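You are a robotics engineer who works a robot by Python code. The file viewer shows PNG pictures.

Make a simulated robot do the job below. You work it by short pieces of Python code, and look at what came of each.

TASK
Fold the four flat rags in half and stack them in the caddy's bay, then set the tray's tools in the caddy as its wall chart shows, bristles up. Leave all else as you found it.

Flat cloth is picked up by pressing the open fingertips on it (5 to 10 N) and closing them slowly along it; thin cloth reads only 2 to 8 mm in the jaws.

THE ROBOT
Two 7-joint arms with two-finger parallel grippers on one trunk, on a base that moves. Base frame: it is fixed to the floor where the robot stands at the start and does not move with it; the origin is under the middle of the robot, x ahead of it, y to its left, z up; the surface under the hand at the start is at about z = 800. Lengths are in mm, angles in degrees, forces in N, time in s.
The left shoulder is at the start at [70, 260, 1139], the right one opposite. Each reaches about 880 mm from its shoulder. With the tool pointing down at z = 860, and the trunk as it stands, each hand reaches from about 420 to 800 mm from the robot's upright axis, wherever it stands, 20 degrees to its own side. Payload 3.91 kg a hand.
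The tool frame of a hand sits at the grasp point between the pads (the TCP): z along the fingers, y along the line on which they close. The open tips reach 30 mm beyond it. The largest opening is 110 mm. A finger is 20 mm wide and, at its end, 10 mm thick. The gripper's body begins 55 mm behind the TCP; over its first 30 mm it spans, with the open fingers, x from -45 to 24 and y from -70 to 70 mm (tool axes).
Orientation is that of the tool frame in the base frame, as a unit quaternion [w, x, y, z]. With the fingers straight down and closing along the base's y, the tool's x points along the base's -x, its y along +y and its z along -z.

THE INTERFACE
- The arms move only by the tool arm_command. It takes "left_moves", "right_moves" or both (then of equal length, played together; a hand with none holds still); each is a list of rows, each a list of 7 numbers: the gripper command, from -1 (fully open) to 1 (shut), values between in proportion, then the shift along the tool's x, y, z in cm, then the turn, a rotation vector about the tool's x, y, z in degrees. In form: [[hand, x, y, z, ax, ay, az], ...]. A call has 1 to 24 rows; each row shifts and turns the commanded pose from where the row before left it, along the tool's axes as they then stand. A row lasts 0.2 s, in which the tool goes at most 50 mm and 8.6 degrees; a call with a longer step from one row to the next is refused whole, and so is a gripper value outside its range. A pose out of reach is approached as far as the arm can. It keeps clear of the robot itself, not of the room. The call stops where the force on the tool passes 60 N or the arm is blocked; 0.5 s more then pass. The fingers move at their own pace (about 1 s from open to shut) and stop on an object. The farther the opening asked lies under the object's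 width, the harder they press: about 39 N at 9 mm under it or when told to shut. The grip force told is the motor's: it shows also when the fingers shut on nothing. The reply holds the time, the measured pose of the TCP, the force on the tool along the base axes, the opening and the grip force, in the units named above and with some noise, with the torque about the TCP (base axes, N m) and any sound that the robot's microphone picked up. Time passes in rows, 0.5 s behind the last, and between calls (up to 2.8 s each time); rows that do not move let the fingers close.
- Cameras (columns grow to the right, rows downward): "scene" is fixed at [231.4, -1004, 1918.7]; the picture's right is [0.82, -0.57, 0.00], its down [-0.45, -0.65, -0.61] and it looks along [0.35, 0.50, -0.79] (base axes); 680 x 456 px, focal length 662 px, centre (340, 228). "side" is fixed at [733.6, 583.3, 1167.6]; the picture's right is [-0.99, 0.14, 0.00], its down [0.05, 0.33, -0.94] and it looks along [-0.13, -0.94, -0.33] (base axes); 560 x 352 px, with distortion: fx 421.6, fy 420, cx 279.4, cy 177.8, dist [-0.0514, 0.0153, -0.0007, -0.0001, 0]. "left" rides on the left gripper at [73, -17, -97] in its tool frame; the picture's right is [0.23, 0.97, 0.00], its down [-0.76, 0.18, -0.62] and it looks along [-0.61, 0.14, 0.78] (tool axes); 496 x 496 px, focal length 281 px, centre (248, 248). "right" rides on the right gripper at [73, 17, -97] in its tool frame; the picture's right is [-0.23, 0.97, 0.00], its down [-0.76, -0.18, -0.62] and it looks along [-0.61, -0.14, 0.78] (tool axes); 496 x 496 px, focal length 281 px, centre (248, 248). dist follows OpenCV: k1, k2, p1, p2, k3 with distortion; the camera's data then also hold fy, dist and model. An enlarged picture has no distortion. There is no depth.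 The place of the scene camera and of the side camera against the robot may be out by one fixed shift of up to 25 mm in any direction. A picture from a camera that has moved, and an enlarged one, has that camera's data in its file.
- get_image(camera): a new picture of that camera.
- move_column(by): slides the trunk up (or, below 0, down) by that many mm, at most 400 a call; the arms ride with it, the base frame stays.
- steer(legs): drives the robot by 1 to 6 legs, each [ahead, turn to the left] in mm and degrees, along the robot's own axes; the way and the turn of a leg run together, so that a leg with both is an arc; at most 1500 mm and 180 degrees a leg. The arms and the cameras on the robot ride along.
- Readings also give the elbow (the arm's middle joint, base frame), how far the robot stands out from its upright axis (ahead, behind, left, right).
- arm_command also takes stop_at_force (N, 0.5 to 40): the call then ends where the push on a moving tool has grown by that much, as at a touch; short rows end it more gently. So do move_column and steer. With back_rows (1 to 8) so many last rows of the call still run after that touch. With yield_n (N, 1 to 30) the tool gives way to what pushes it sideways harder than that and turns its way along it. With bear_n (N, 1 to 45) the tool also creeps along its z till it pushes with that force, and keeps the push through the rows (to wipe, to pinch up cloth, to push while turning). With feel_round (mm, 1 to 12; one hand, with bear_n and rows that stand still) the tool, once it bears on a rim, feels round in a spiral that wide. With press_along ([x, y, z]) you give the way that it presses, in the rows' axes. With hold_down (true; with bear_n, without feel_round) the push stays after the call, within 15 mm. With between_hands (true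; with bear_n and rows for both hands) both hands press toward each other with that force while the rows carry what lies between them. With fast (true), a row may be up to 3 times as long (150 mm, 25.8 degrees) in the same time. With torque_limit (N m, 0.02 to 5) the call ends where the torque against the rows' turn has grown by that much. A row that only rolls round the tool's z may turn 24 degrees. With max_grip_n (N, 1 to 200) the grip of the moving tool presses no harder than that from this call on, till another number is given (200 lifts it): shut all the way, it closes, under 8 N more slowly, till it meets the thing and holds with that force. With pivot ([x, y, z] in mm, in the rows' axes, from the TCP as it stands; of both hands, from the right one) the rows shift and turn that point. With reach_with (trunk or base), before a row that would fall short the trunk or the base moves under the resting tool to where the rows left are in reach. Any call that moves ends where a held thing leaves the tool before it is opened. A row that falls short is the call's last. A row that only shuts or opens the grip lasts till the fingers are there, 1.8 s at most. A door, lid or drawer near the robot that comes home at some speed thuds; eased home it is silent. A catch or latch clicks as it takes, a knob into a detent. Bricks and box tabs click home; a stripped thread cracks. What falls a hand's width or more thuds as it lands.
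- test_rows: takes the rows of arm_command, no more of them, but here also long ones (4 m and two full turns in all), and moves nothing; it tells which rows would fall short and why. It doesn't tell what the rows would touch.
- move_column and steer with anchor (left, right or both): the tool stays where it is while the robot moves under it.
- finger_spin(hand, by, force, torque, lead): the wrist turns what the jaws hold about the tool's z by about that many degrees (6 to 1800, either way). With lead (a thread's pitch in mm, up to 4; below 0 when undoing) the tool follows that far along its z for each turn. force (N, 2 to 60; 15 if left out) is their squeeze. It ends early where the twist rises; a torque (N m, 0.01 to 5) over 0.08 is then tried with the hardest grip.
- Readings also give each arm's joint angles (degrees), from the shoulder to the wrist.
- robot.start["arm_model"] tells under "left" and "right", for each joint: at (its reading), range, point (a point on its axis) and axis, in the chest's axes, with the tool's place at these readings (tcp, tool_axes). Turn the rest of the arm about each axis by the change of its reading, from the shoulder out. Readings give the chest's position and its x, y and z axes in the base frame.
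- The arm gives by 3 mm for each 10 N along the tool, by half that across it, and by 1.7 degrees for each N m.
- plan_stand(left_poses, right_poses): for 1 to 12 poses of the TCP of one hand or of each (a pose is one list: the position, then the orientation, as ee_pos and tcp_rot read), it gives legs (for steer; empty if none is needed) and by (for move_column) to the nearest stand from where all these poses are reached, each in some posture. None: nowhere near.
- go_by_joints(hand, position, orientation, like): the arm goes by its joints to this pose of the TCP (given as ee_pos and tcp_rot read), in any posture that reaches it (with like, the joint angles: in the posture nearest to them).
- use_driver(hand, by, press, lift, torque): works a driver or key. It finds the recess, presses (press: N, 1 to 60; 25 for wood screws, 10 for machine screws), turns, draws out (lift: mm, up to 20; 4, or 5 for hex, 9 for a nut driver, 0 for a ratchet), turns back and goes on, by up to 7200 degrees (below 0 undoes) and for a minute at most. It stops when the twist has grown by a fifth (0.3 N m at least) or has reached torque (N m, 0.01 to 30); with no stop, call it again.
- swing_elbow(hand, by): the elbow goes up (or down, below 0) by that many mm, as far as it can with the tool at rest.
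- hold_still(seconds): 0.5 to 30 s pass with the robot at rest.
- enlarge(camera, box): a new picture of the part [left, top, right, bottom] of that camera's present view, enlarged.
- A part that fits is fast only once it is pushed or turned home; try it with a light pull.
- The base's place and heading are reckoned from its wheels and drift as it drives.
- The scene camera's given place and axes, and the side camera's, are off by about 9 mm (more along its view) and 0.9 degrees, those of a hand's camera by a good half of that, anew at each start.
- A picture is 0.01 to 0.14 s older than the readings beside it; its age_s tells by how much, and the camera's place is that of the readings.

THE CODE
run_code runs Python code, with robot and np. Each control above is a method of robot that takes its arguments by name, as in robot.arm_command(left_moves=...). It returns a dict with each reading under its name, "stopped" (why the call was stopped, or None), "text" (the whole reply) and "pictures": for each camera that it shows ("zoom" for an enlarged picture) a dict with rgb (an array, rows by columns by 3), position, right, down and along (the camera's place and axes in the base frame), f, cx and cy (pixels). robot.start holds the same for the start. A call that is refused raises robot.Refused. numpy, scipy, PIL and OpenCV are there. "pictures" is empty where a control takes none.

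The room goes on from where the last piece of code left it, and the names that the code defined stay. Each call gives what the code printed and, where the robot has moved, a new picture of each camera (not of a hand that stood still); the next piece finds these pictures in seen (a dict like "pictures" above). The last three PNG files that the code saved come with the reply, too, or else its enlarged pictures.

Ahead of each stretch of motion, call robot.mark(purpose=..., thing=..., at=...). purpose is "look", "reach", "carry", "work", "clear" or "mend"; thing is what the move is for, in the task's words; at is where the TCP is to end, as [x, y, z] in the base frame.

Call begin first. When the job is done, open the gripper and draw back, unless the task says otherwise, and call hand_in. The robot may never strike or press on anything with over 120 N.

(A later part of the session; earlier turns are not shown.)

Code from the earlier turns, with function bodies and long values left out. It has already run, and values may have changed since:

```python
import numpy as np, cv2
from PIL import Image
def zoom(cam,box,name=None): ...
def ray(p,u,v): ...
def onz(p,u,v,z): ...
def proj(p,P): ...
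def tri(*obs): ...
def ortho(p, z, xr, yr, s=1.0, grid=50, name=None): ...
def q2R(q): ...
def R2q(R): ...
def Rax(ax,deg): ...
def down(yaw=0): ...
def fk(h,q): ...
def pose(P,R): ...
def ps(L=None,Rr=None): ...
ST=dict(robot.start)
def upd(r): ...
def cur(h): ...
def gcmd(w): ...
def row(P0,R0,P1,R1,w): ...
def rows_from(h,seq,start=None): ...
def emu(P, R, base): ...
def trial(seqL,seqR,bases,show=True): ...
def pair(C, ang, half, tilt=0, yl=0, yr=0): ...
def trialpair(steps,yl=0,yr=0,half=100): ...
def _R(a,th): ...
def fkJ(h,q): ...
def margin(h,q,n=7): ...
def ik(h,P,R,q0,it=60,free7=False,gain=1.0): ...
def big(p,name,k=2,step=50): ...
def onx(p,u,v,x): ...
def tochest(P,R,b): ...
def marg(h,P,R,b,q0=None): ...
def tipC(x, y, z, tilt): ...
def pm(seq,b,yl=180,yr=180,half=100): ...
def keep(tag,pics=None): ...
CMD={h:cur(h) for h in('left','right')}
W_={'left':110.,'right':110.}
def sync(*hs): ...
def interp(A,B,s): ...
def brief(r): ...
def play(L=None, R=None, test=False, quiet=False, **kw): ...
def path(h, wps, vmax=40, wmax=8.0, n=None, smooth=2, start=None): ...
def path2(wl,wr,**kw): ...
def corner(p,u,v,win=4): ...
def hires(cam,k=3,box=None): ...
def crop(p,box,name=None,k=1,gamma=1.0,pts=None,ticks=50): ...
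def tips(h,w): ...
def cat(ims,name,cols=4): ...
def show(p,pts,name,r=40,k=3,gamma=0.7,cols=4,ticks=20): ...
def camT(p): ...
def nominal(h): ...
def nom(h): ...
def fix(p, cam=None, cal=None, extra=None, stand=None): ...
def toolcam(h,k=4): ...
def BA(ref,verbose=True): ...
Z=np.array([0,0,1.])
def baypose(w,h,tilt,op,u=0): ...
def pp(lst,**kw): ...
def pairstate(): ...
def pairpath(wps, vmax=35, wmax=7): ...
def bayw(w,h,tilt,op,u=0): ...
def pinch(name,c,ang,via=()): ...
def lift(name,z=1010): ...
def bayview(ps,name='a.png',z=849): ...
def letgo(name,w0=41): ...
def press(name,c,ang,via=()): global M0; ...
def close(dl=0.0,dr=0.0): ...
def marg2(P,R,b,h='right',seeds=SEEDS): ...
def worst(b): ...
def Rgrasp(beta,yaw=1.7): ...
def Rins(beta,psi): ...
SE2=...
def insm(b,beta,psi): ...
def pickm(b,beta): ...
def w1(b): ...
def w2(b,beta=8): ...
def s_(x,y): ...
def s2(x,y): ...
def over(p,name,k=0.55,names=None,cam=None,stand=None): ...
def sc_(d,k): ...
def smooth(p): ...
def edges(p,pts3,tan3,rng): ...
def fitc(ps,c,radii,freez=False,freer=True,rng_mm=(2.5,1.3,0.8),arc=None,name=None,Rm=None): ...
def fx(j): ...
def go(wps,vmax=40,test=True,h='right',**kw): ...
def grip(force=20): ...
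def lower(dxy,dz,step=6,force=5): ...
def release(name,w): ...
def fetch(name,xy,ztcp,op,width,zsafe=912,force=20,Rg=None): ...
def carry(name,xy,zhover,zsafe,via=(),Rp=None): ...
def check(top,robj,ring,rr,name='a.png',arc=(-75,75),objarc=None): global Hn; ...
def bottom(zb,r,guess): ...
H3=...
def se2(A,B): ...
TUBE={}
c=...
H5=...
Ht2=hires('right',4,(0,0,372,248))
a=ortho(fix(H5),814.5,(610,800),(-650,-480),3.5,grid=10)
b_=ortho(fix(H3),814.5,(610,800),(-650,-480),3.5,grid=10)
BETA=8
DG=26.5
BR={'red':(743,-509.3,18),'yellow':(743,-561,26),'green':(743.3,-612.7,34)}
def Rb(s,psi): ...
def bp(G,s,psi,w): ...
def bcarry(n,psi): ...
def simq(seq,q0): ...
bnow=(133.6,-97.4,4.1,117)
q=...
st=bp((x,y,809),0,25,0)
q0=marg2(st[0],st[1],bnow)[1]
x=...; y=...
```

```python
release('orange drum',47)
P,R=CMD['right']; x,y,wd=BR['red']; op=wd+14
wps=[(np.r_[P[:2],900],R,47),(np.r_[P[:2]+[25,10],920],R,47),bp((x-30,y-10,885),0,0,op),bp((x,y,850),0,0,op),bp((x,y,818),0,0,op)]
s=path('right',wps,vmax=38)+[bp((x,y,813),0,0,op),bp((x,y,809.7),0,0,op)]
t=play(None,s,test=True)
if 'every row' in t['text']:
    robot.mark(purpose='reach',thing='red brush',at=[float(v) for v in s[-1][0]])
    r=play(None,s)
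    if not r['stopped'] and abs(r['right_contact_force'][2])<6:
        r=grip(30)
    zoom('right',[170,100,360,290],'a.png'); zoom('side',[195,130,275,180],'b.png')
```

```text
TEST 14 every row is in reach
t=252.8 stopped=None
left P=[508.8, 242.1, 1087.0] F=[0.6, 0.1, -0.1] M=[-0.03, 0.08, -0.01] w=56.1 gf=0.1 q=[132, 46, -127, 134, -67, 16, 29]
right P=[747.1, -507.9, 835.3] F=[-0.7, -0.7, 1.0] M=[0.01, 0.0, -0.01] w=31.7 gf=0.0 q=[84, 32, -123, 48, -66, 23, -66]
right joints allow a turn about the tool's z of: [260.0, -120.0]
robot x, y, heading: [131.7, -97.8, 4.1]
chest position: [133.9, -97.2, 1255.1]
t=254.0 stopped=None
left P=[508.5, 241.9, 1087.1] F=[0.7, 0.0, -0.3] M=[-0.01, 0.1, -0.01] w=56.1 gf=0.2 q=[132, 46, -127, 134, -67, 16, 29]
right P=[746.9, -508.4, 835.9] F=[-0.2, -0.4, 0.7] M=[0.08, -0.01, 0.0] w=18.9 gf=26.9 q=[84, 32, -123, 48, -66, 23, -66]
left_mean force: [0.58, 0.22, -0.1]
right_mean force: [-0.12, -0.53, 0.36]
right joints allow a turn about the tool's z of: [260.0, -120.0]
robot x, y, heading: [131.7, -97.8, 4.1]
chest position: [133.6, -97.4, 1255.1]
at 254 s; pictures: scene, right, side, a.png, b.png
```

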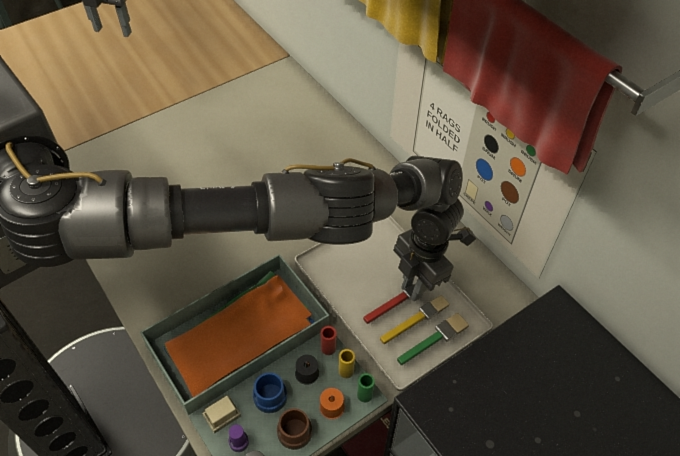

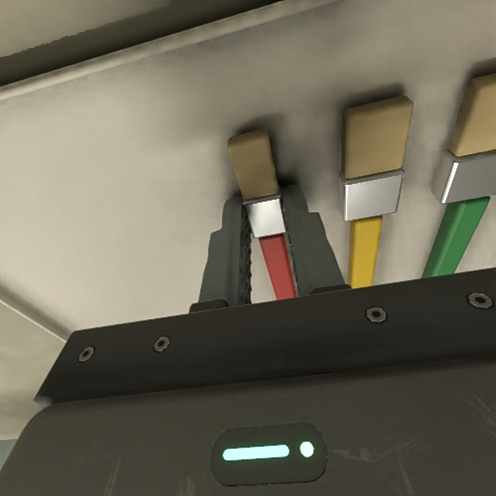

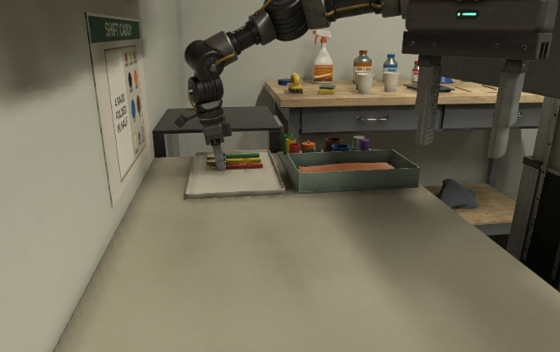

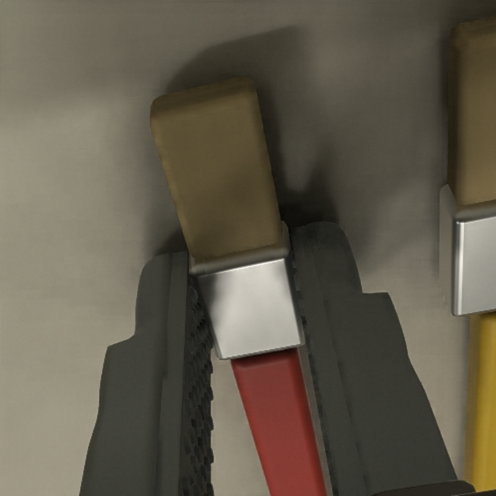

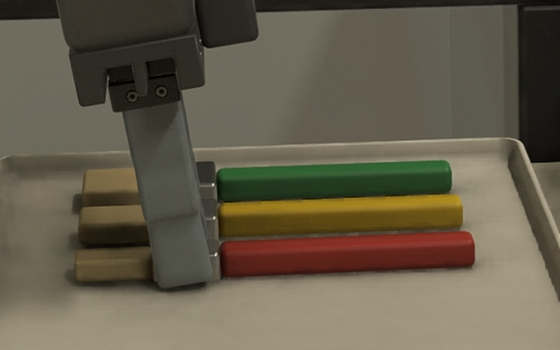

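```python
Hb0=hires('right',4,(124,0,496,330))
a=ortho(fix(Hb0),815,(680,800),(-650,-480),5,grid=10,name='c.png')
def inhand(E):
    P,R=cur('right'); return R.T@(np.array(E)-P)
def tohover(n,psi,Et):
    wps=bcarry(n,psi); R=wps[-1][1]; tx,ty=TUBE[n][:2]
    Pend=np.array([tx,ty,875.])-R@Et; dlt=Pend-wps[-1][0]; print('in hand',np.round(Et,1),'offset',np.round(dlt,1))
    wps[-1]=(Pend,R,0); wps[-2]=(wps[-2][0]+dlt,R,0)
    s=path('right',wps,vmax=34,wmax=7); t=play(None,s+[(Pend-Z*70,R,0)],test=True)
    if 'every row' not in t['text']: raise RuntimeError('reach')
    robot.mark(purpose='carry',thing=n+' brush',at=[float(v) for v in Pend-Z*70])
    r=play(None,s); print(r['right_elbow']); return r
Et=inhand([630,cur('right')[0][1]-0.4,808.8])
r=tohover('red',40,Et)
zs=zoom('side',[265,115,325,160],'a.png'); zc=zoom('scene',[295,285,365,355],'b.png')
```

```text
in hand [-1.12e+02  1.00e-01  4.32e+01] offset [-0.7 -0.5  0.2]
TEST 19 every row is in reach
t=258.3 stopped=None
left P=[507.9, 241.9, 1087.2] F=[0.3, 0.2, -0.1] M=[-0.04, 0.06, -0.01] w=56.1 gf=0.0 q=[132, 46, -127, 134, -67, 16, 29]
right P=[519.4, -534.6, 991.9] F=[0.1, -0.6, 1.1] M=[-0.3, 0.17, 0.08] w=18.9 gf=27.0 q=[89, 104, -146, 117, 31, 28, -120]
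right joints allow a turn about the tool's z of: [290.0, -50.0]
robot x, y, heading: [131.7, -97.8, 4.1]
chest position: [132.9, -97.4, 1256.3]
[173.0, -728.0, 1231.0]
at 258 s; pictures: scene, right, side, c.png, a.png, b.png
```

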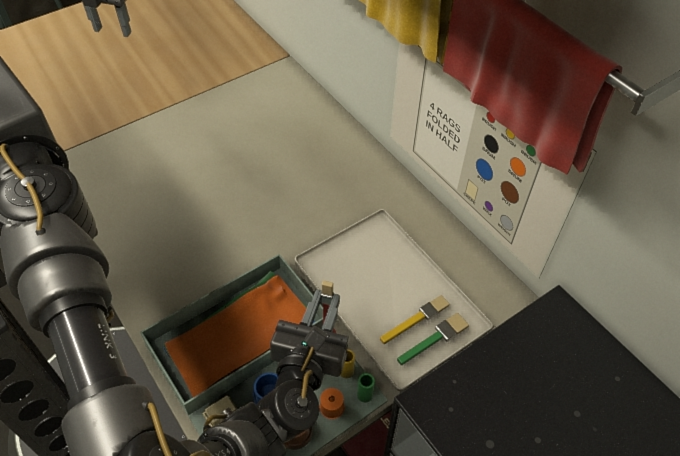

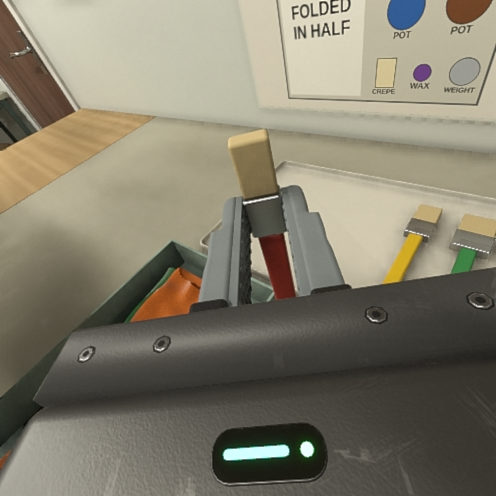

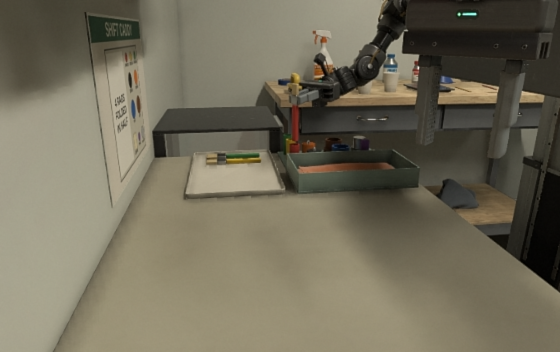

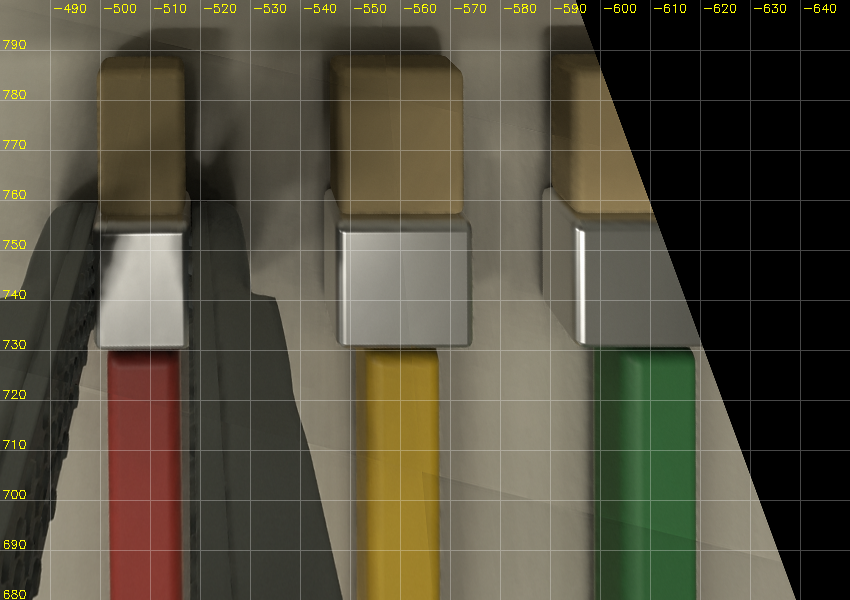

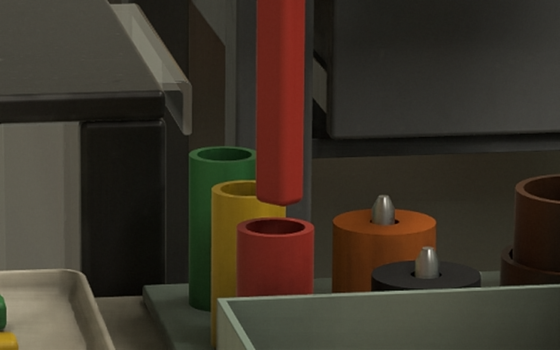

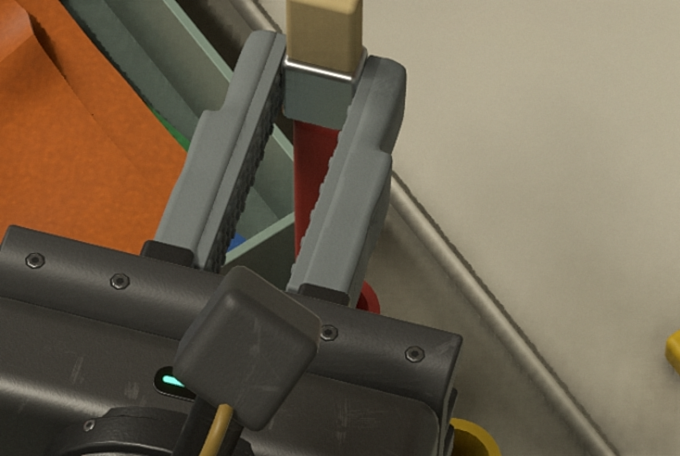

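```python
Hb1=hires('right',4,(124,0,372,330))
def box_edges(p,P,R,c,ax,size):
    pts=[]
    for sy in(-1,1):
        for t in np.linspace(0,1,8): pts.append(c+ax[0]*size[0]*t+ax[1]*sy*size[1]/2+ax[2]*size[2]/2)
    return proj(p,np.array(pts))
a=crop(Hb0,(860,480,1260,1220),None,0.9,0.6,ticks=50); b_=crop(Hb1,(860,480,1260,1220),None,0.9,0.6,ticks=50)
def eg(x): g=cv2.GaussianBlur(x,(0,0),1.2).astype(np.float32); return np.clip(np.sqrt((cv2.Sobel(g,-1,1,0)**2+cv2.Sobel(g,-1,0,1)**2).sum(-1))*2.5,0,255).astype(np.uint8)
cat([a,b_,np.dstack([eg(a),eg(b_),eg(b_)])],'a.png',3)
P,R=cur('right'); print(np.round(P+R@Et,2),TUBE['red'],np.round(R@(q2R(ST['right_tcp_rot']).T@Z),3), np.round(R@Rgrasp(BETA,0.2).T@[1,0,0],4))
```

```text
[ 539.97 -516.71  875.04] [ 540.37718033 -517.30597828  864.6       ] [-0. -0.  1.] [ 0.0041 -0.0064  1.    ]
at 258 s; pictures: a.png
```

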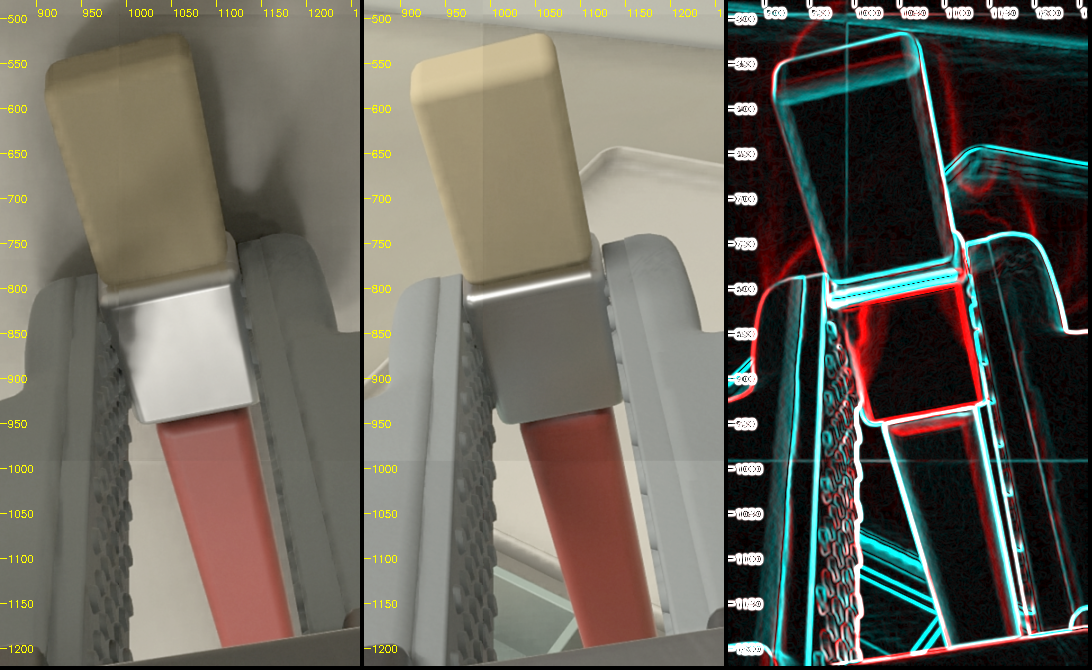

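```python
r=lower([1.3,-0.7],72,step=7,force=5)
P,R=cur('right'); print(np.round(P+R@Et,1))
zoom('side',[265,95,385,175],'a.png');
```

```text
t=262.1 stopped=stopped in row 12 (right hand): the force on the tool changed by as much as was asked; the commanded pose now lies on the row's line, as far along as the tool got
left P=[508.3, 241.9, 1087.0] F=[0.4, 0.4, 0.3] M=[-0.06, 0.06, -0.01] w=56.1 gf=0.1 q=[132, 46, -127, 134, -67, 16, 29]
right P=[520.7, -534.6, 923.1] F=[0.6, -0.7, 2.0] M=[-0.24, 0.18, 0.19] w=18.9 gf=26.5 q=[56, 84, -139, 104, 65, 25, -113]
right joints allow a turn about the tool's z of: [280.0, -60.0]
robot x, y, heading: [131.7, -97.8, 4.1]
chest position: [133.3, -97.4, 1255.6]
stopped in row 12 (right hand): the force on the tool changed by as much as was asked; the commanded pose now lies on the row's line, as far along as the tool got
[ 541.  -516.6  806.2]
at 262 s; pictures: scene, right, side, a.png
```

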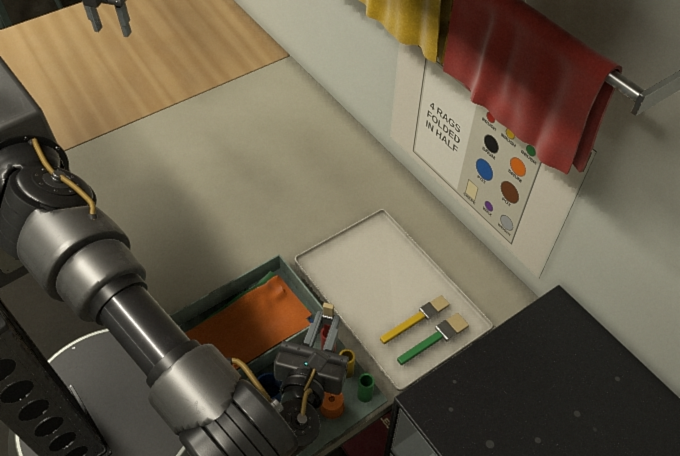

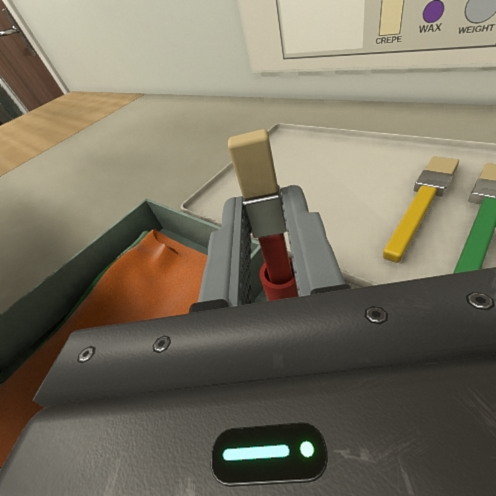

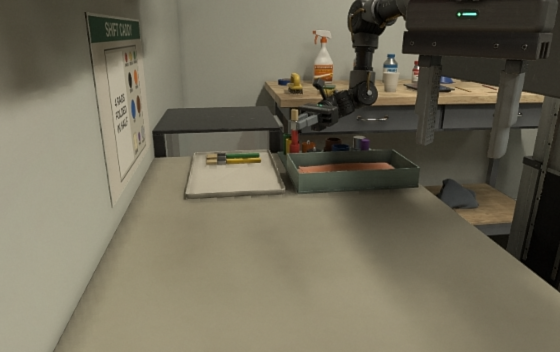

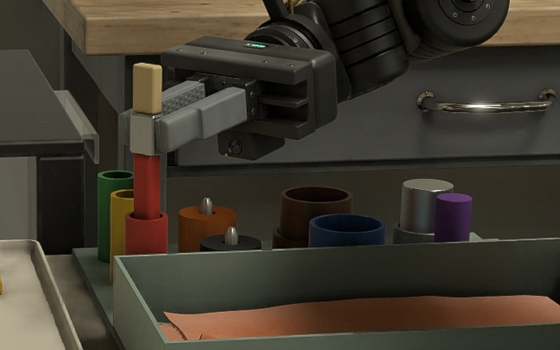

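```python
import inspect
print(cur('right')); print(CMD)
```

```text
(array([ 520.7, -534.6,  923.1]), array([[ 0.10993603,  0.64663706,  0.75483414],
       [ 0.08545066, -0.76277447,  0.64099398],
       [ 0.99025868, -0.00596726, -0.13911196]]))
{'left': (array([ 508.6,  241.4, 1087.2]), array([[ 0.75634045,  0.65417315,  0.00257259],
       [ 0.65417715, -0.75634045, -0.00117627],
       [ 0.00117627,  0.00257259, -0.999996  ]])), 'right': (array([ 520.7, -534.6,  923.1]), array([[ 0.10993603,  0.64663706,  0.75483414],
       [ 0.08545066, -0.76277447,  0.64099398],
       [ 0.99025868, -0.00596726, -0.13911196]]))}
at 262 s; pictures: none, as the robot has not moved
```

```python
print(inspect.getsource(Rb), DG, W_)
zoom('side',[200,60,380,200],'a.png')
p=robot.get_image(camera='scene')['pictures']['scene']; Image.fromarray(p['rgb']).resize((1360,912)).save('b.png')
p=robot.get_image(camera='right')['pictures']['right']; Image.fromarray(p['rgb']).save('c.png')
```

```text
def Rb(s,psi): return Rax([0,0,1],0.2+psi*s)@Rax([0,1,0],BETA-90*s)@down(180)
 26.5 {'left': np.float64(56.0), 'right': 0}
at 262 s; pictures: a.png, b.png, c.png
```

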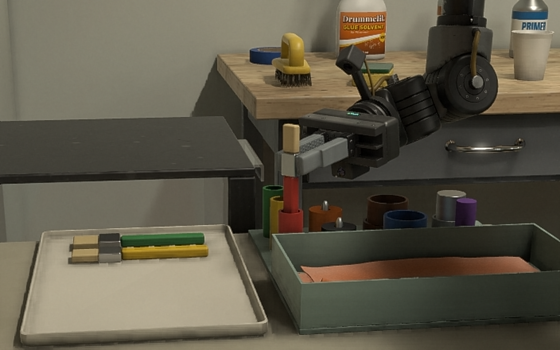

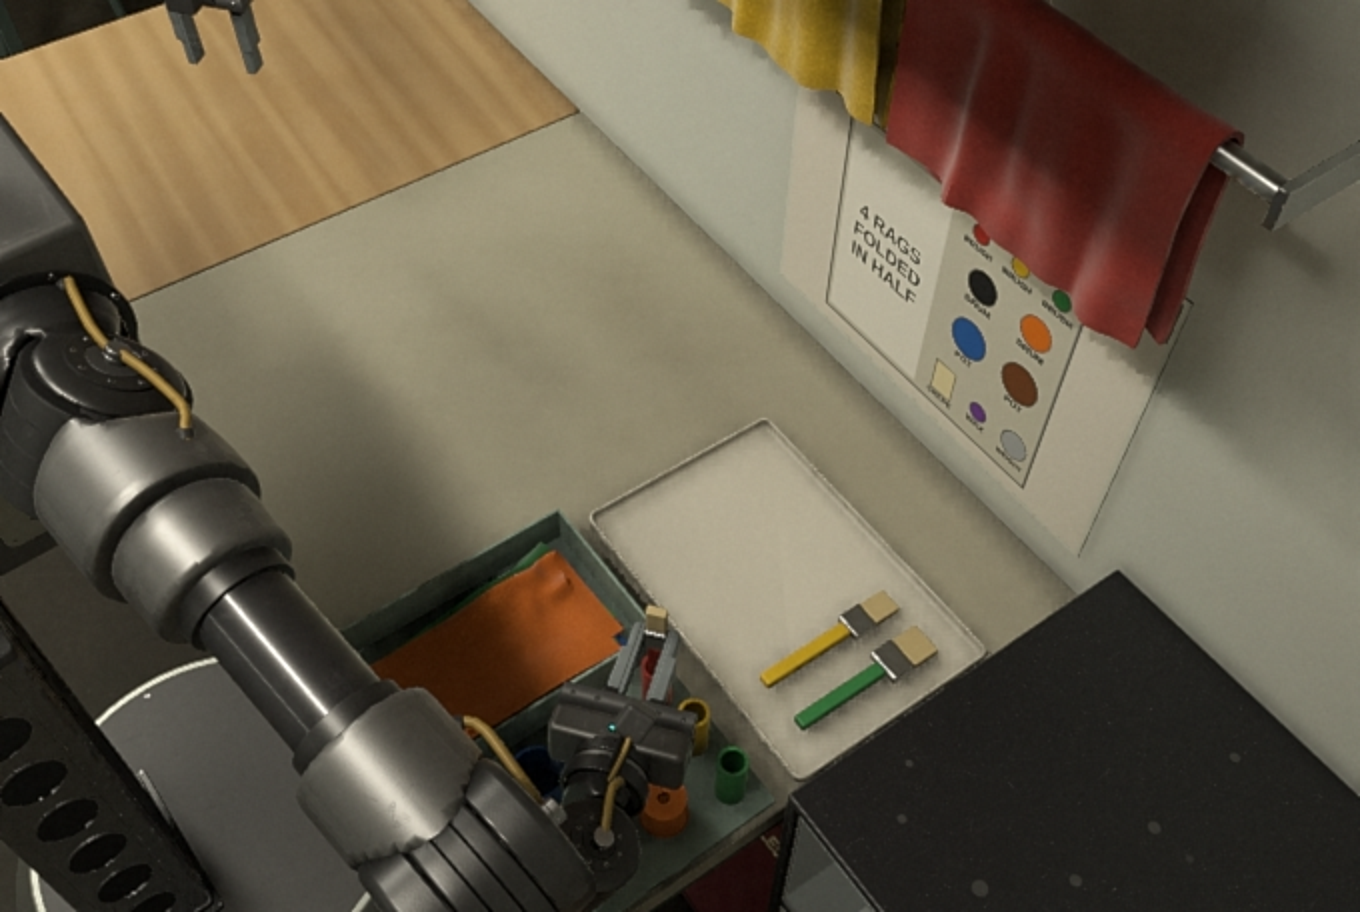

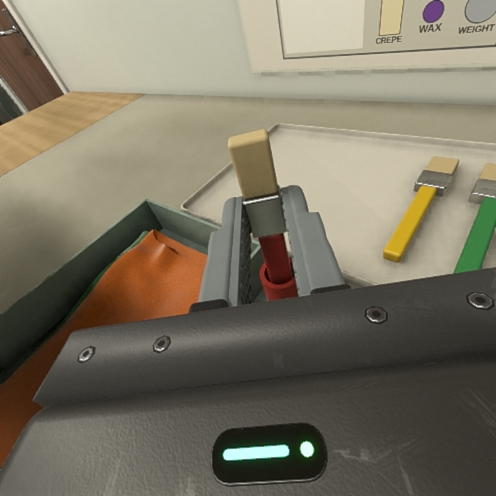

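```python
def hand_pts(P,R,w):
    pts=[]
    for sy in(-1,1):
        for x in(-10,10):
            for y in(w/2,w/2+12):
                for z in np.arange(-55,31,8.5): pts.append((x,sy*y,z))
    for x in np.linspace(-45,24,6):
        for y in np.linspace(-70,70,11):
            for z in(-55,-70,-85): pts.append((x,y,z))
    for a in np.linspace(0,2*np.pi,12,endpoint=False):
        for z in np.arange(-90,-260,-20): pts.append((50*np.cos(a),50*np.sin(a),z))
    return P+np.array(pts)@R.T
def clr_brush(seq,names):
    out=[]
    for P,R,w in seq:
        Q=hand_pts(P,R,w); d=[]
        for n in names:
            tx,ty=TUBE[n][:2]; dz=np.maximum(Q[:,2]-962,0); rr=np.maximum(np.hypot(Q[:,0]-tx,Q[:,1]-ty)-BR[n][2]/2,0)
            d.append(np.hypot(dz,rr).min())
        out.append(int(min(d)))
    return out
def back_to(nxt,psi,op):
    P,R=CMD['right']; G=P+R[:,2]*DG; x,y,_=BR[nxt]
    back=-R[:,2]*np.array([1,1,0]); back/=np.linalg.norm(back)
    g1=G+back*32+Z*6; g2=G+back*40+Z*50; g3=G+back*25+Z*92
    return [bp(g1,1,psi,op),bp(g2,1,psi,op),bp(g3,.97,psi,op),bp((575,(g3[1]+y)/2,1028),.88,psi,op),bp((650,(g3[1]+3*y)/4,1010),.65,psi,op),bp((720,y-3,930),.25,psi,op),bp((x,y,850),0,psi,op)]
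BR['yellow']=(743,-560.8,26); BR['green']=(743.3,-612.3,34)
wps=back_to('yellow',40,40); x,y,_=BR['yellow']
s=path('right',wps,vmax=36,wmax=7.5,start=CMD['right']+(40,))
print(len(s),clr_brush(s,['red']))
t=play(None,s+[bp((x,y,809.7),0,0,40)],test=True)
```

```text
18 [14, 24, 29, 39, 47, 53, 62, 64, 63, 61, 62, 69, 82, 98, 113, 131, 149, 160]
TEST 19 every row is in reach
at 262 s; pictures: scene, side
```

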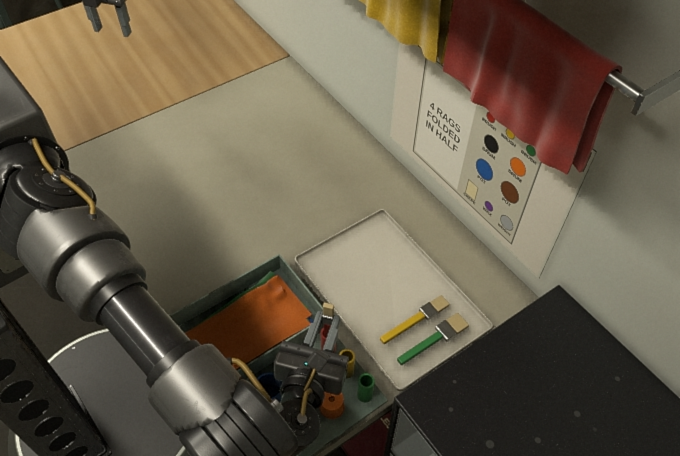

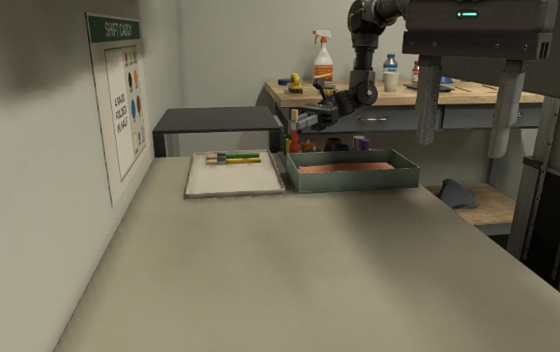

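```python
r=release('red brush',40); print(r['right_grip_width'], r['stopped'])
robot.mark(purpose='reach',thing='yellow brush',at=[float(v) for v in bp((x,y,809.7),0,0,40)[0]])
r=play(None,s)
zoom('side',[200,60,380,200],'a.png')
```

```text
39.9 None
t=267.4 stopped=None
left P=[508.4, 241.8, 1087.1] F=[0.4, 0.1, 0.1] M=[-0.03, 0.06, -0.01] w=56.1 gf=0.0 q=[132, 46, -127, 134, -67, 16, 29]
right P=[747.8, -560.4, 876.4] F=[-0.4, -0.7, -0.2] M=[0.09, -0.05, 0.0] w=39.9 gf=0.1 q=[82, 35, -106, 35, -80, 13, -85]
right joints allow a turn about the tool's z of: [260.0, -110.0]
robot x, y, heading: [131.7, -97.8, 4.1]
chest position: [133.5, -97.5, 1256.3]
at 267 s; pictures: scene, right, side, a.png
```

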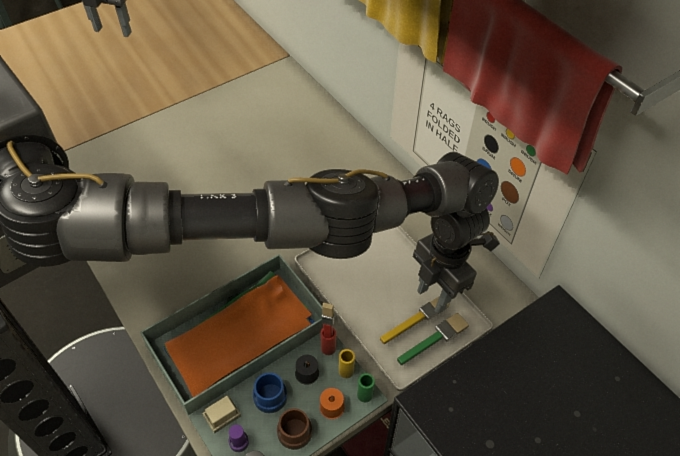

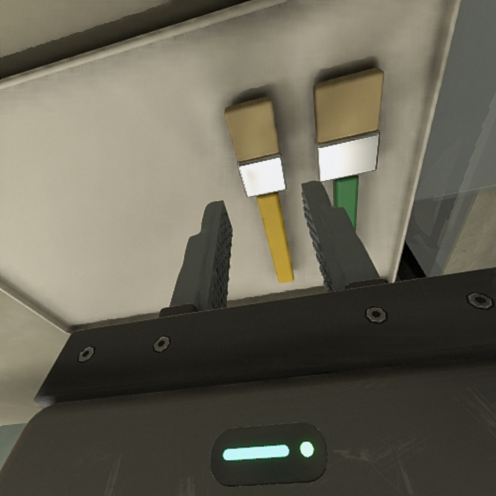

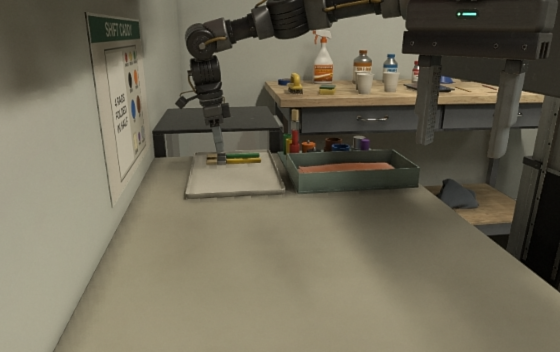

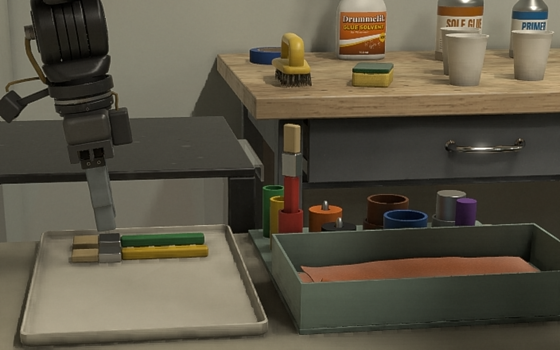

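```python
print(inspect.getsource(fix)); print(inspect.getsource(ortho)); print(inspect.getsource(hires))
c=fix(seen['right']) if True else None
def bpj(c,u,v,z):
    d=np.array(c['along'])+np.array(c['right'])*(u-c['cx'])/c['f']+np.array(c['down'])*(v-c['cy'])/c['f']; p=np.array(c['position']); return p+d*(z-p[2])/d[2]
for nm,pts in {'yel':[(239,162),(281,154),(286,189),(246,197)],'grn':[(317,146),(379,134),(376,171),(320,181)],'yel end':[(277,282),(293,280)]}.items():
    Q=np.array([bpj(c,u,v,814.5) for u,v in pts]); print(nm,np.round(Q,1).tolist(),np.round(Q.mean(0),1))
```

```text
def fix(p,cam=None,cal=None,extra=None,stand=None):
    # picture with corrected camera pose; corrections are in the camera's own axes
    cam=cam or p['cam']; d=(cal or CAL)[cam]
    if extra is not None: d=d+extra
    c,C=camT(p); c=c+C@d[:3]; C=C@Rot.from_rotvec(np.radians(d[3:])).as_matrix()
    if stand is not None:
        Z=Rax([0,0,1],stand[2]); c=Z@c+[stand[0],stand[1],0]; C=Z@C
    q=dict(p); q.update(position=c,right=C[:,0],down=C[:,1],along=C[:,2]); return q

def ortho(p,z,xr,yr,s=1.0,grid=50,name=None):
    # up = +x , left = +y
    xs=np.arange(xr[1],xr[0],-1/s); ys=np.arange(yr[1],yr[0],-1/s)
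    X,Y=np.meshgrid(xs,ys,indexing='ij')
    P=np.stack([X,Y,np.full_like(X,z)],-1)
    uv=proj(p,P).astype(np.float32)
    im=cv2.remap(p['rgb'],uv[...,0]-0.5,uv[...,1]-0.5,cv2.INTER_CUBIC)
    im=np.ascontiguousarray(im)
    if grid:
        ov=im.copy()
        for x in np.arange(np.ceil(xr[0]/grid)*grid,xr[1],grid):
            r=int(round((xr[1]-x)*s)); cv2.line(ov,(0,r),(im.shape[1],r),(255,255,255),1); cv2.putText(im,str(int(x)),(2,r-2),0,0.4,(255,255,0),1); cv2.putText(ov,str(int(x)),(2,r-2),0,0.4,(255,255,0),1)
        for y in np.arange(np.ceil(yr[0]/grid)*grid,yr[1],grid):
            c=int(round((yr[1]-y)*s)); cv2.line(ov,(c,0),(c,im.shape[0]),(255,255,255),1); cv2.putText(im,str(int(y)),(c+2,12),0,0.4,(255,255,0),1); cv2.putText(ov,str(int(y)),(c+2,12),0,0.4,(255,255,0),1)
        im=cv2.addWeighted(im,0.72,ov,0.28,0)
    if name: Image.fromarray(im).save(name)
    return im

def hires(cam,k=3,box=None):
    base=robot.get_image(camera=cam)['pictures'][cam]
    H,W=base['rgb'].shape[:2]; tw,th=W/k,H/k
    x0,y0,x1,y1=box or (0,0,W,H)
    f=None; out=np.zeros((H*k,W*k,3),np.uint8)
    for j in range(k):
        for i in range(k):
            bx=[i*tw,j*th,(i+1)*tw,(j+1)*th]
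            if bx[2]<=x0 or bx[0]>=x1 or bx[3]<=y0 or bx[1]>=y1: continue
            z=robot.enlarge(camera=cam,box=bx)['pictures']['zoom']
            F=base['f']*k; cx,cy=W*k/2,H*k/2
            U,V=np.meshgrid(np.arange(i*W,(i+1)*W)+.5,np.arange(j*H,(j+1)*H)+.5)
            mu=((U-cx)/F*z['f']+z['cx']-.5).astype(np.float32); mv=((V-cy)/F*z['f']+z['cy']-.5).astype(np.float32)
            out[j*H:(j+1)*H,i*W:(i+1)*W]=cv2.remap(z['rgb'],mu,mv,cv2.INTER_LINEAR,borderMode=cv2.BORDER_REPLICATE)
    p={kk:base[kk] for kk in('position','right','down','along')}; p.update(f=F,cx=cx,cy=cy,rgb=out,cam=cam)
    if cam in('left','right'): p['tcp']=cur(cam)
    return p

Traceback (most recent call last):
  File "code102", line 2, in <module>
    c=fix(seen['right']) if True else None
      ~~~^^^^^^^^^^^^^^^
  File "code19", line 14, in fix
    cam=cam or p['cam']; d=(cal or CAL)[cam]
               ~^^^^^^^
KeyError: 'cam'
at 267 s; pictures: none, as the robot has not moved
```

```python
c=fix(seen['right'],'right')
def bpj(c,u,v,z):
    d=np.array(c['along'])+np.array(c['right'])*(u-c['cx'])/c['f']+np.array(c['down'])*(v-c['cy'])/c['f']; p=np.array(c['position']); return p+d*(z-p[2])/d[2]
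for nm,pts in {'yel':[(239,162),(281,154),(286,189),(246,197)],'grn':[(317,146),(379,134),(376,171),(320,181)],'yel end':[(277,282),(293,280)]}.items():
    Q=np.array([bpj(c,u,v,814.5) for u,v in pts]); print(nm,np.round(Q,1).tolist(),np.round(Q.mean(0),1))
ph=fix(hires('right',3,box=(200,40,400,300)))
ortho(ph,814.5,(610,800),(-660,-510),s=4,grid=10,name='a.png');
```

```text
yel [[756.1, -549.3, 814.5], [755.2, -574.4, 814.5], [730.3, -574.1, 814.5], [730.6, -547.6, 814.5]] [ 743.1 -561.3  814.5]
grn [[755.1, -595.2, 814.5], [753.9, -629.6, 814.5], [729.8, -630.2, 814.5], [731.0, -595.9, 814.5]] [ 742.4 -612.7  814.5]
yel end [[633.7, -553.4, 814.5], [632.8, -567.8, 814.5]] [ 633.3 -560.6  814.5]
at 267 s; pictures: a.png
```

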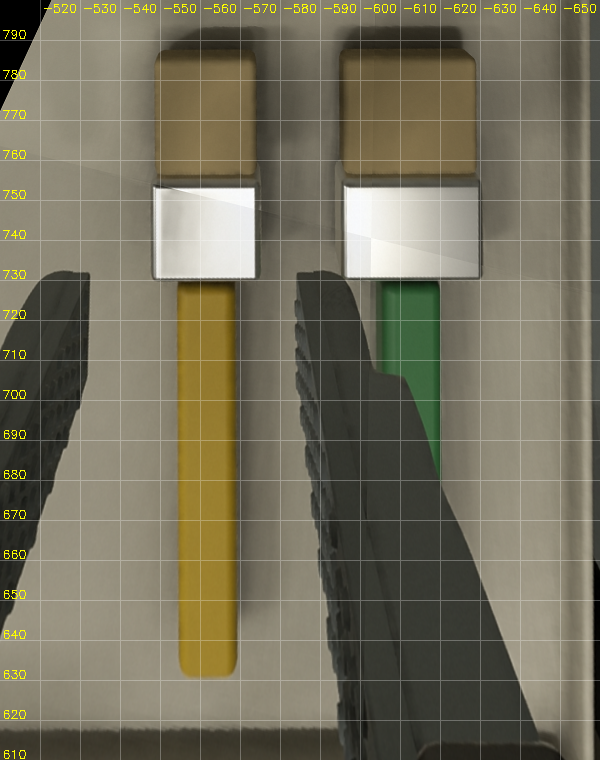

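```python
BR['yellow']=(743,-561.2,26); x,y,_=BR['yellow']
s=[bp((x,y,z),0,0,38) for z in (842,829,818,813,809.7)]
r=play(None,s,quiet=True); print(r['right_ee_pos'],r['right_contact_force'],r['stopped'])
if not r['stopped'] and abs(r['right_contact_force'][2])<6: r=grip(30)
```

```text
[747.3, -561.8, 836.8] [-0.8, -0.5, -0.4] None
t=271.0 stopped=None
left P=[508.6, 241.9, 1087.0] F=[0.6, 0.3, 0.0] M=[-0.05, 0.09, -0.01] w=56.1 gf=0.1 q=[132, 46, -127, 134, -67, 16, 29]
right P=[747.7, -562.0, 836.9] F=[-0.7, -0.4, 0.0] M=[0.04, -0.09, 0.01] w=26.9 gf=27.4 q=[79, 32, -116, 30, -72, 22, -83]
left_mean force: [0.53, 0.22, 0.08]
right_mean force: [-0.49, -0.38, -0.02]
right joints allow a turn about the tool's z of: [270.0, -110.0]
robot x, y, heading: [131.7, -97.8, 4.1]
chest position: [133.7, -97.4, 1257.0]
at 271 s; pictures: scene, right, side
```

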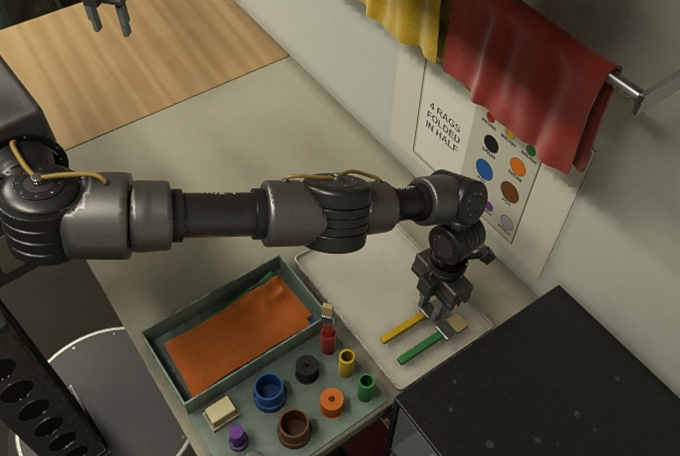

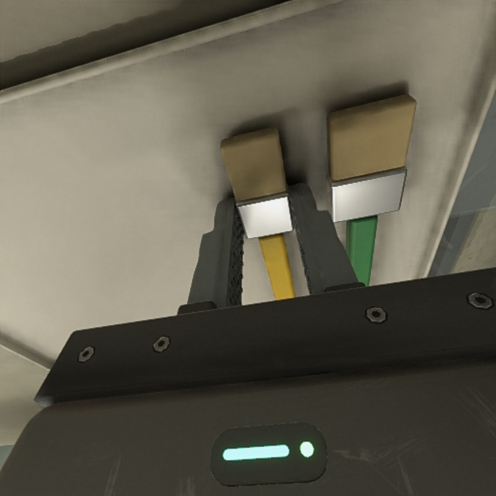

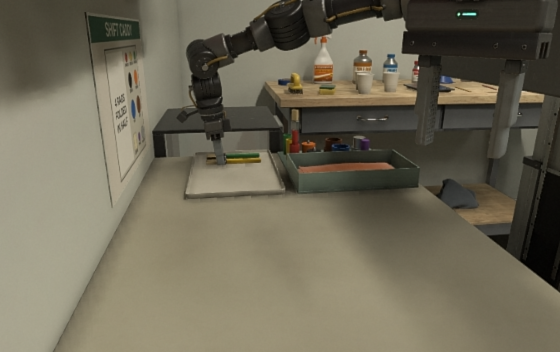

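```python
Et=inhand([630,cur('right')[0][1]-0.0,808.8])
for psi in (25,30,35,40):
    wps=bcarry('yellow',psi); R=wps[-1][1]; tx,ty=TUBE['yellow'][:2]
    Pend=np.array([tx,ty,875.])-R@Et
    seq=path('right',wps,vmax=34,wmax=7)+[(Pend-Z*d,R,w) for d,w in((35,27),(69,27),(69,48))]
    print(psi,clr_brush(seq,['red']))
```

```text
25 [159, 153, 137, 121, 107, 93, 77, 64, 56, 55, 57, 56, 61, 71, 63, 48, 38, 23, 22, 15]
30 [159, 153, 137, 120, 105, 91, 75, 63, 56, 56, 58, 59, 65, 73, 63, 48, 38, 24, 24, 17]
35 [159, 153, 136, 119, 104, 90, 74, 62, 56, 57, 60, 63, 70, 73, 64, 49, 39, 25, 25, 20]
40 [159, 154, 138, 121, 107, 93, 78, 66, 59, 57, 60, 64, 68, 77, 72, 63, 49, 39, 27, 27, 23]
at 271 s; pictures: none, as the robot has not moved
```

```python
r=tohover('yellow',35,Et)
zoom('side',[265,115,325,160],'a.png')
P,R=cur('right'); print(P+R@Et)
```

```text
in hand [-113.    -0.2   43.4] offset [-0.7 -0.7  1.2]
TEST 18 every row is in reach
t=274.8 stopped=None
left P=[509.1, 241.5, 1087.0] F=[0.4, 0.4, -0.2] M=[-0.06, 0.07, -0.01] w=56.1 gf=0.1 q=[132, 46, -128, 134, -66, 16, 29]
right P=[520.0, -589.5, 993.2] F=[0.4, -0.6, 0.9] M=[-0.27, 0.17, 0.1] w=26.9 gf=26.6 q=[91, 108, -144, 111, 31, 32, -116]
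right joints allow a turn about the tool's z of: [300.0, -60.0]
robot x, y, heading: [131.7, -97.8, 4.1]
chest position: [134.2, -97.9, 1256.2]
[149.0, -724.0, 1230.0]
[ 542.83626949 -574.2782261   875.34541844]
at 275 s; pictures: scene, right, side, a.png
```

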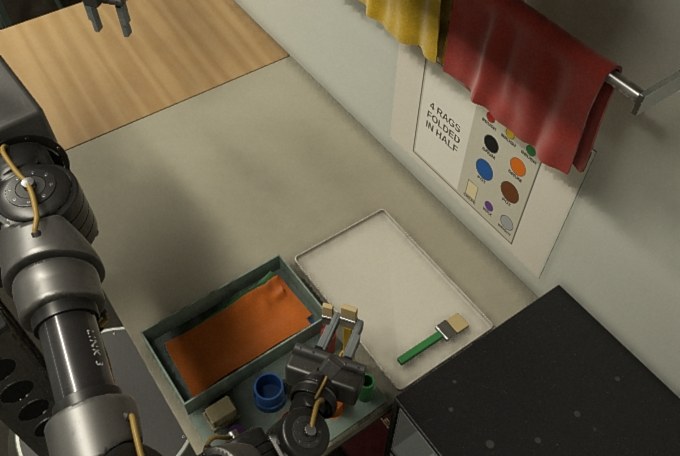

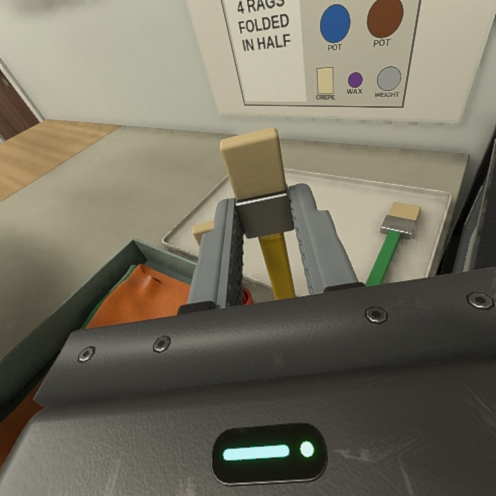

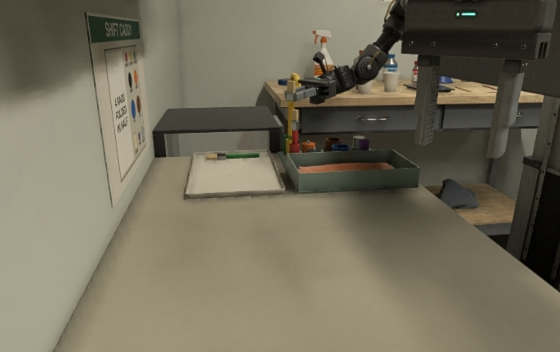

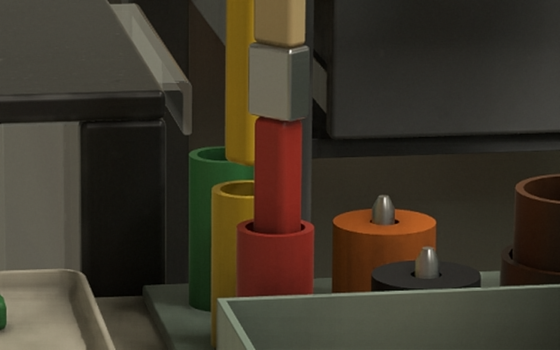

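```python
zoom('scene',[300,290,400,390],'a.png')
print(CMD['right'][0], cur('right')[0])
t=play(None,[(CMD['right'][0]-Z*d,CMD['right'][1],0) for d in range(10,80,10)],test=True)
```

```text
[ 519.26542401 -589.0585176   992.90886329] [ 520.  -589.5  993.2]
TEST 7 every row is in reach
at 275 s; pictures: scene, side, a.png
```

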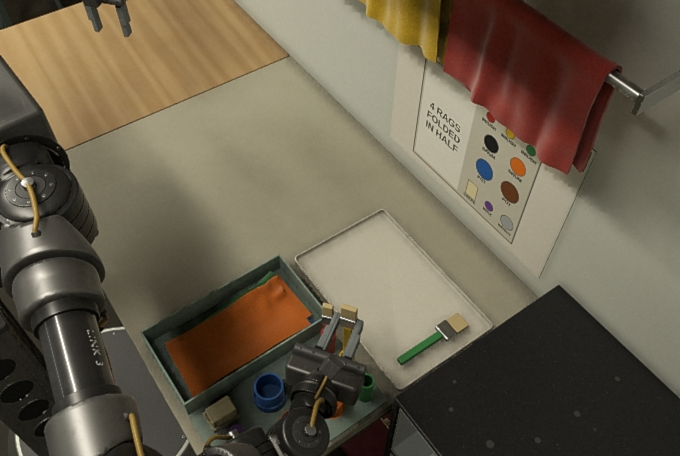

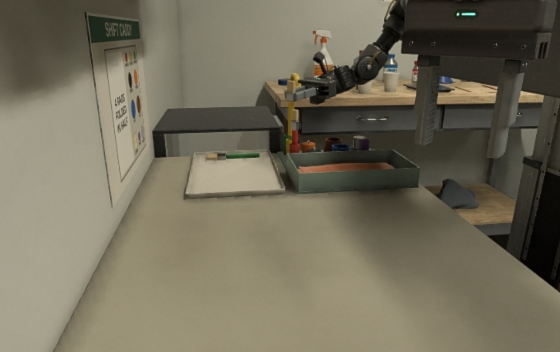

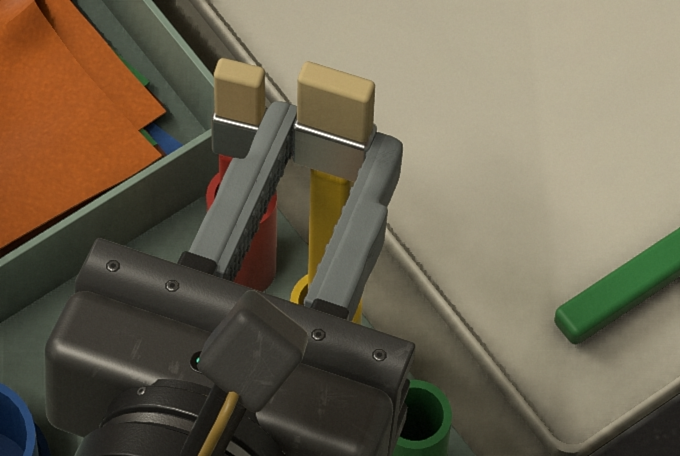

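```python
r=lower([0.3,-0.2],72,step=7,force=5)
P,R=cur('right'); print('end',P+R@Et)
zoom('side',[250,90,350,160],'a.png')
```

```text
t=276.3 stopped=stopped in row 4 (right hand): the force on the tool changed by as much as was asked; the commanded pose now lies on the row's line, as far along as the tool got
left P=[508.3, 241.3, 1087.2] F=[0.5, 0.3, -0.2] M=[-0.05, 0.07, -0.02] w=56.1 gf=0.1 q=[132, 46, -128, 134, -67, 16, 29]
right P=[519.8, -590.4, 983.3] F=[0.9, -0.3, 2.3] M=[-0.29, 0.13, 0.07] w=26.9 gf=27.0 q=[83, 102, -145, 109, 43, 30, -113]
right joints allow a turn about the tool's z of: [280.0, -60.0]
robot x, y, heading: [131.8, -97.8, 4.1]
chest position: [133.4, -98.1, 1255.5]
stopped in row 4 (right hand): the force on the tool changed by as much as was asked; the commanded pose now lies on the row's line, as far along as the tool got
end [ 542.7871307  -575.01804555  865.49555484]
at 276 s; pictures: scene, right, side, a.png
```

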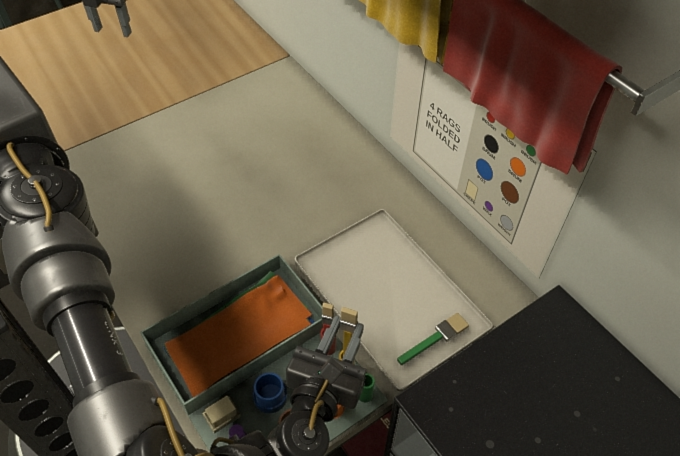

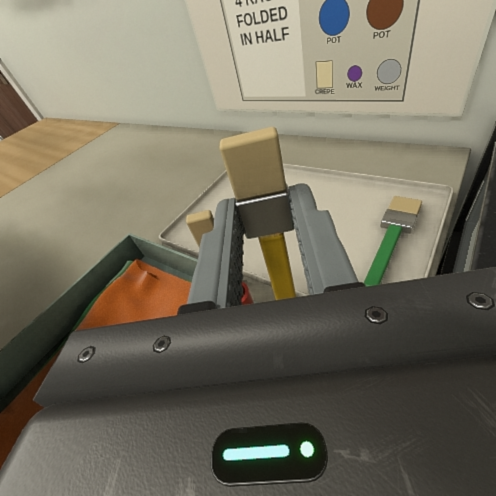

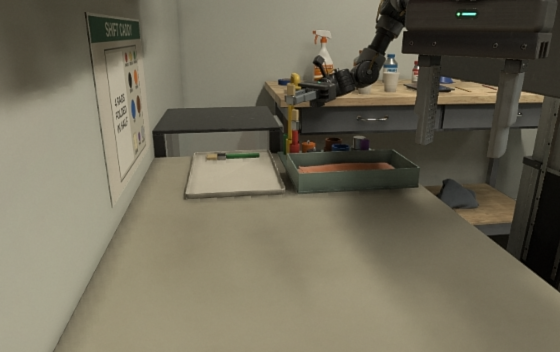

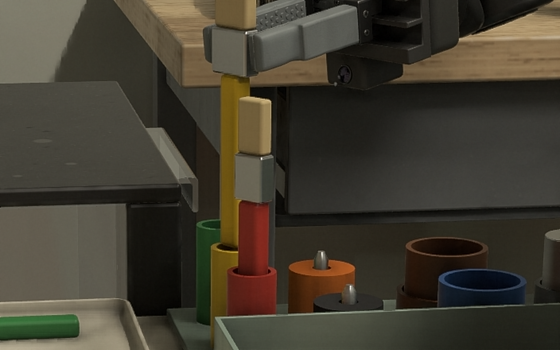

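```python
za=zoom('side',[278,128,302,146],'a.png')
zb=zoom('scene',[328,335,368,375],'b.png')
Image.fromarray(za['rgb']).resize((1120,840),Image.BICUBIC).save('a.png')
print(za['rgb'].shape,zb['rgb'].shape)
```

```text
(350, 560, 3) (456, 680, 3)
at 276 s; pictures: b.png, a.png
```

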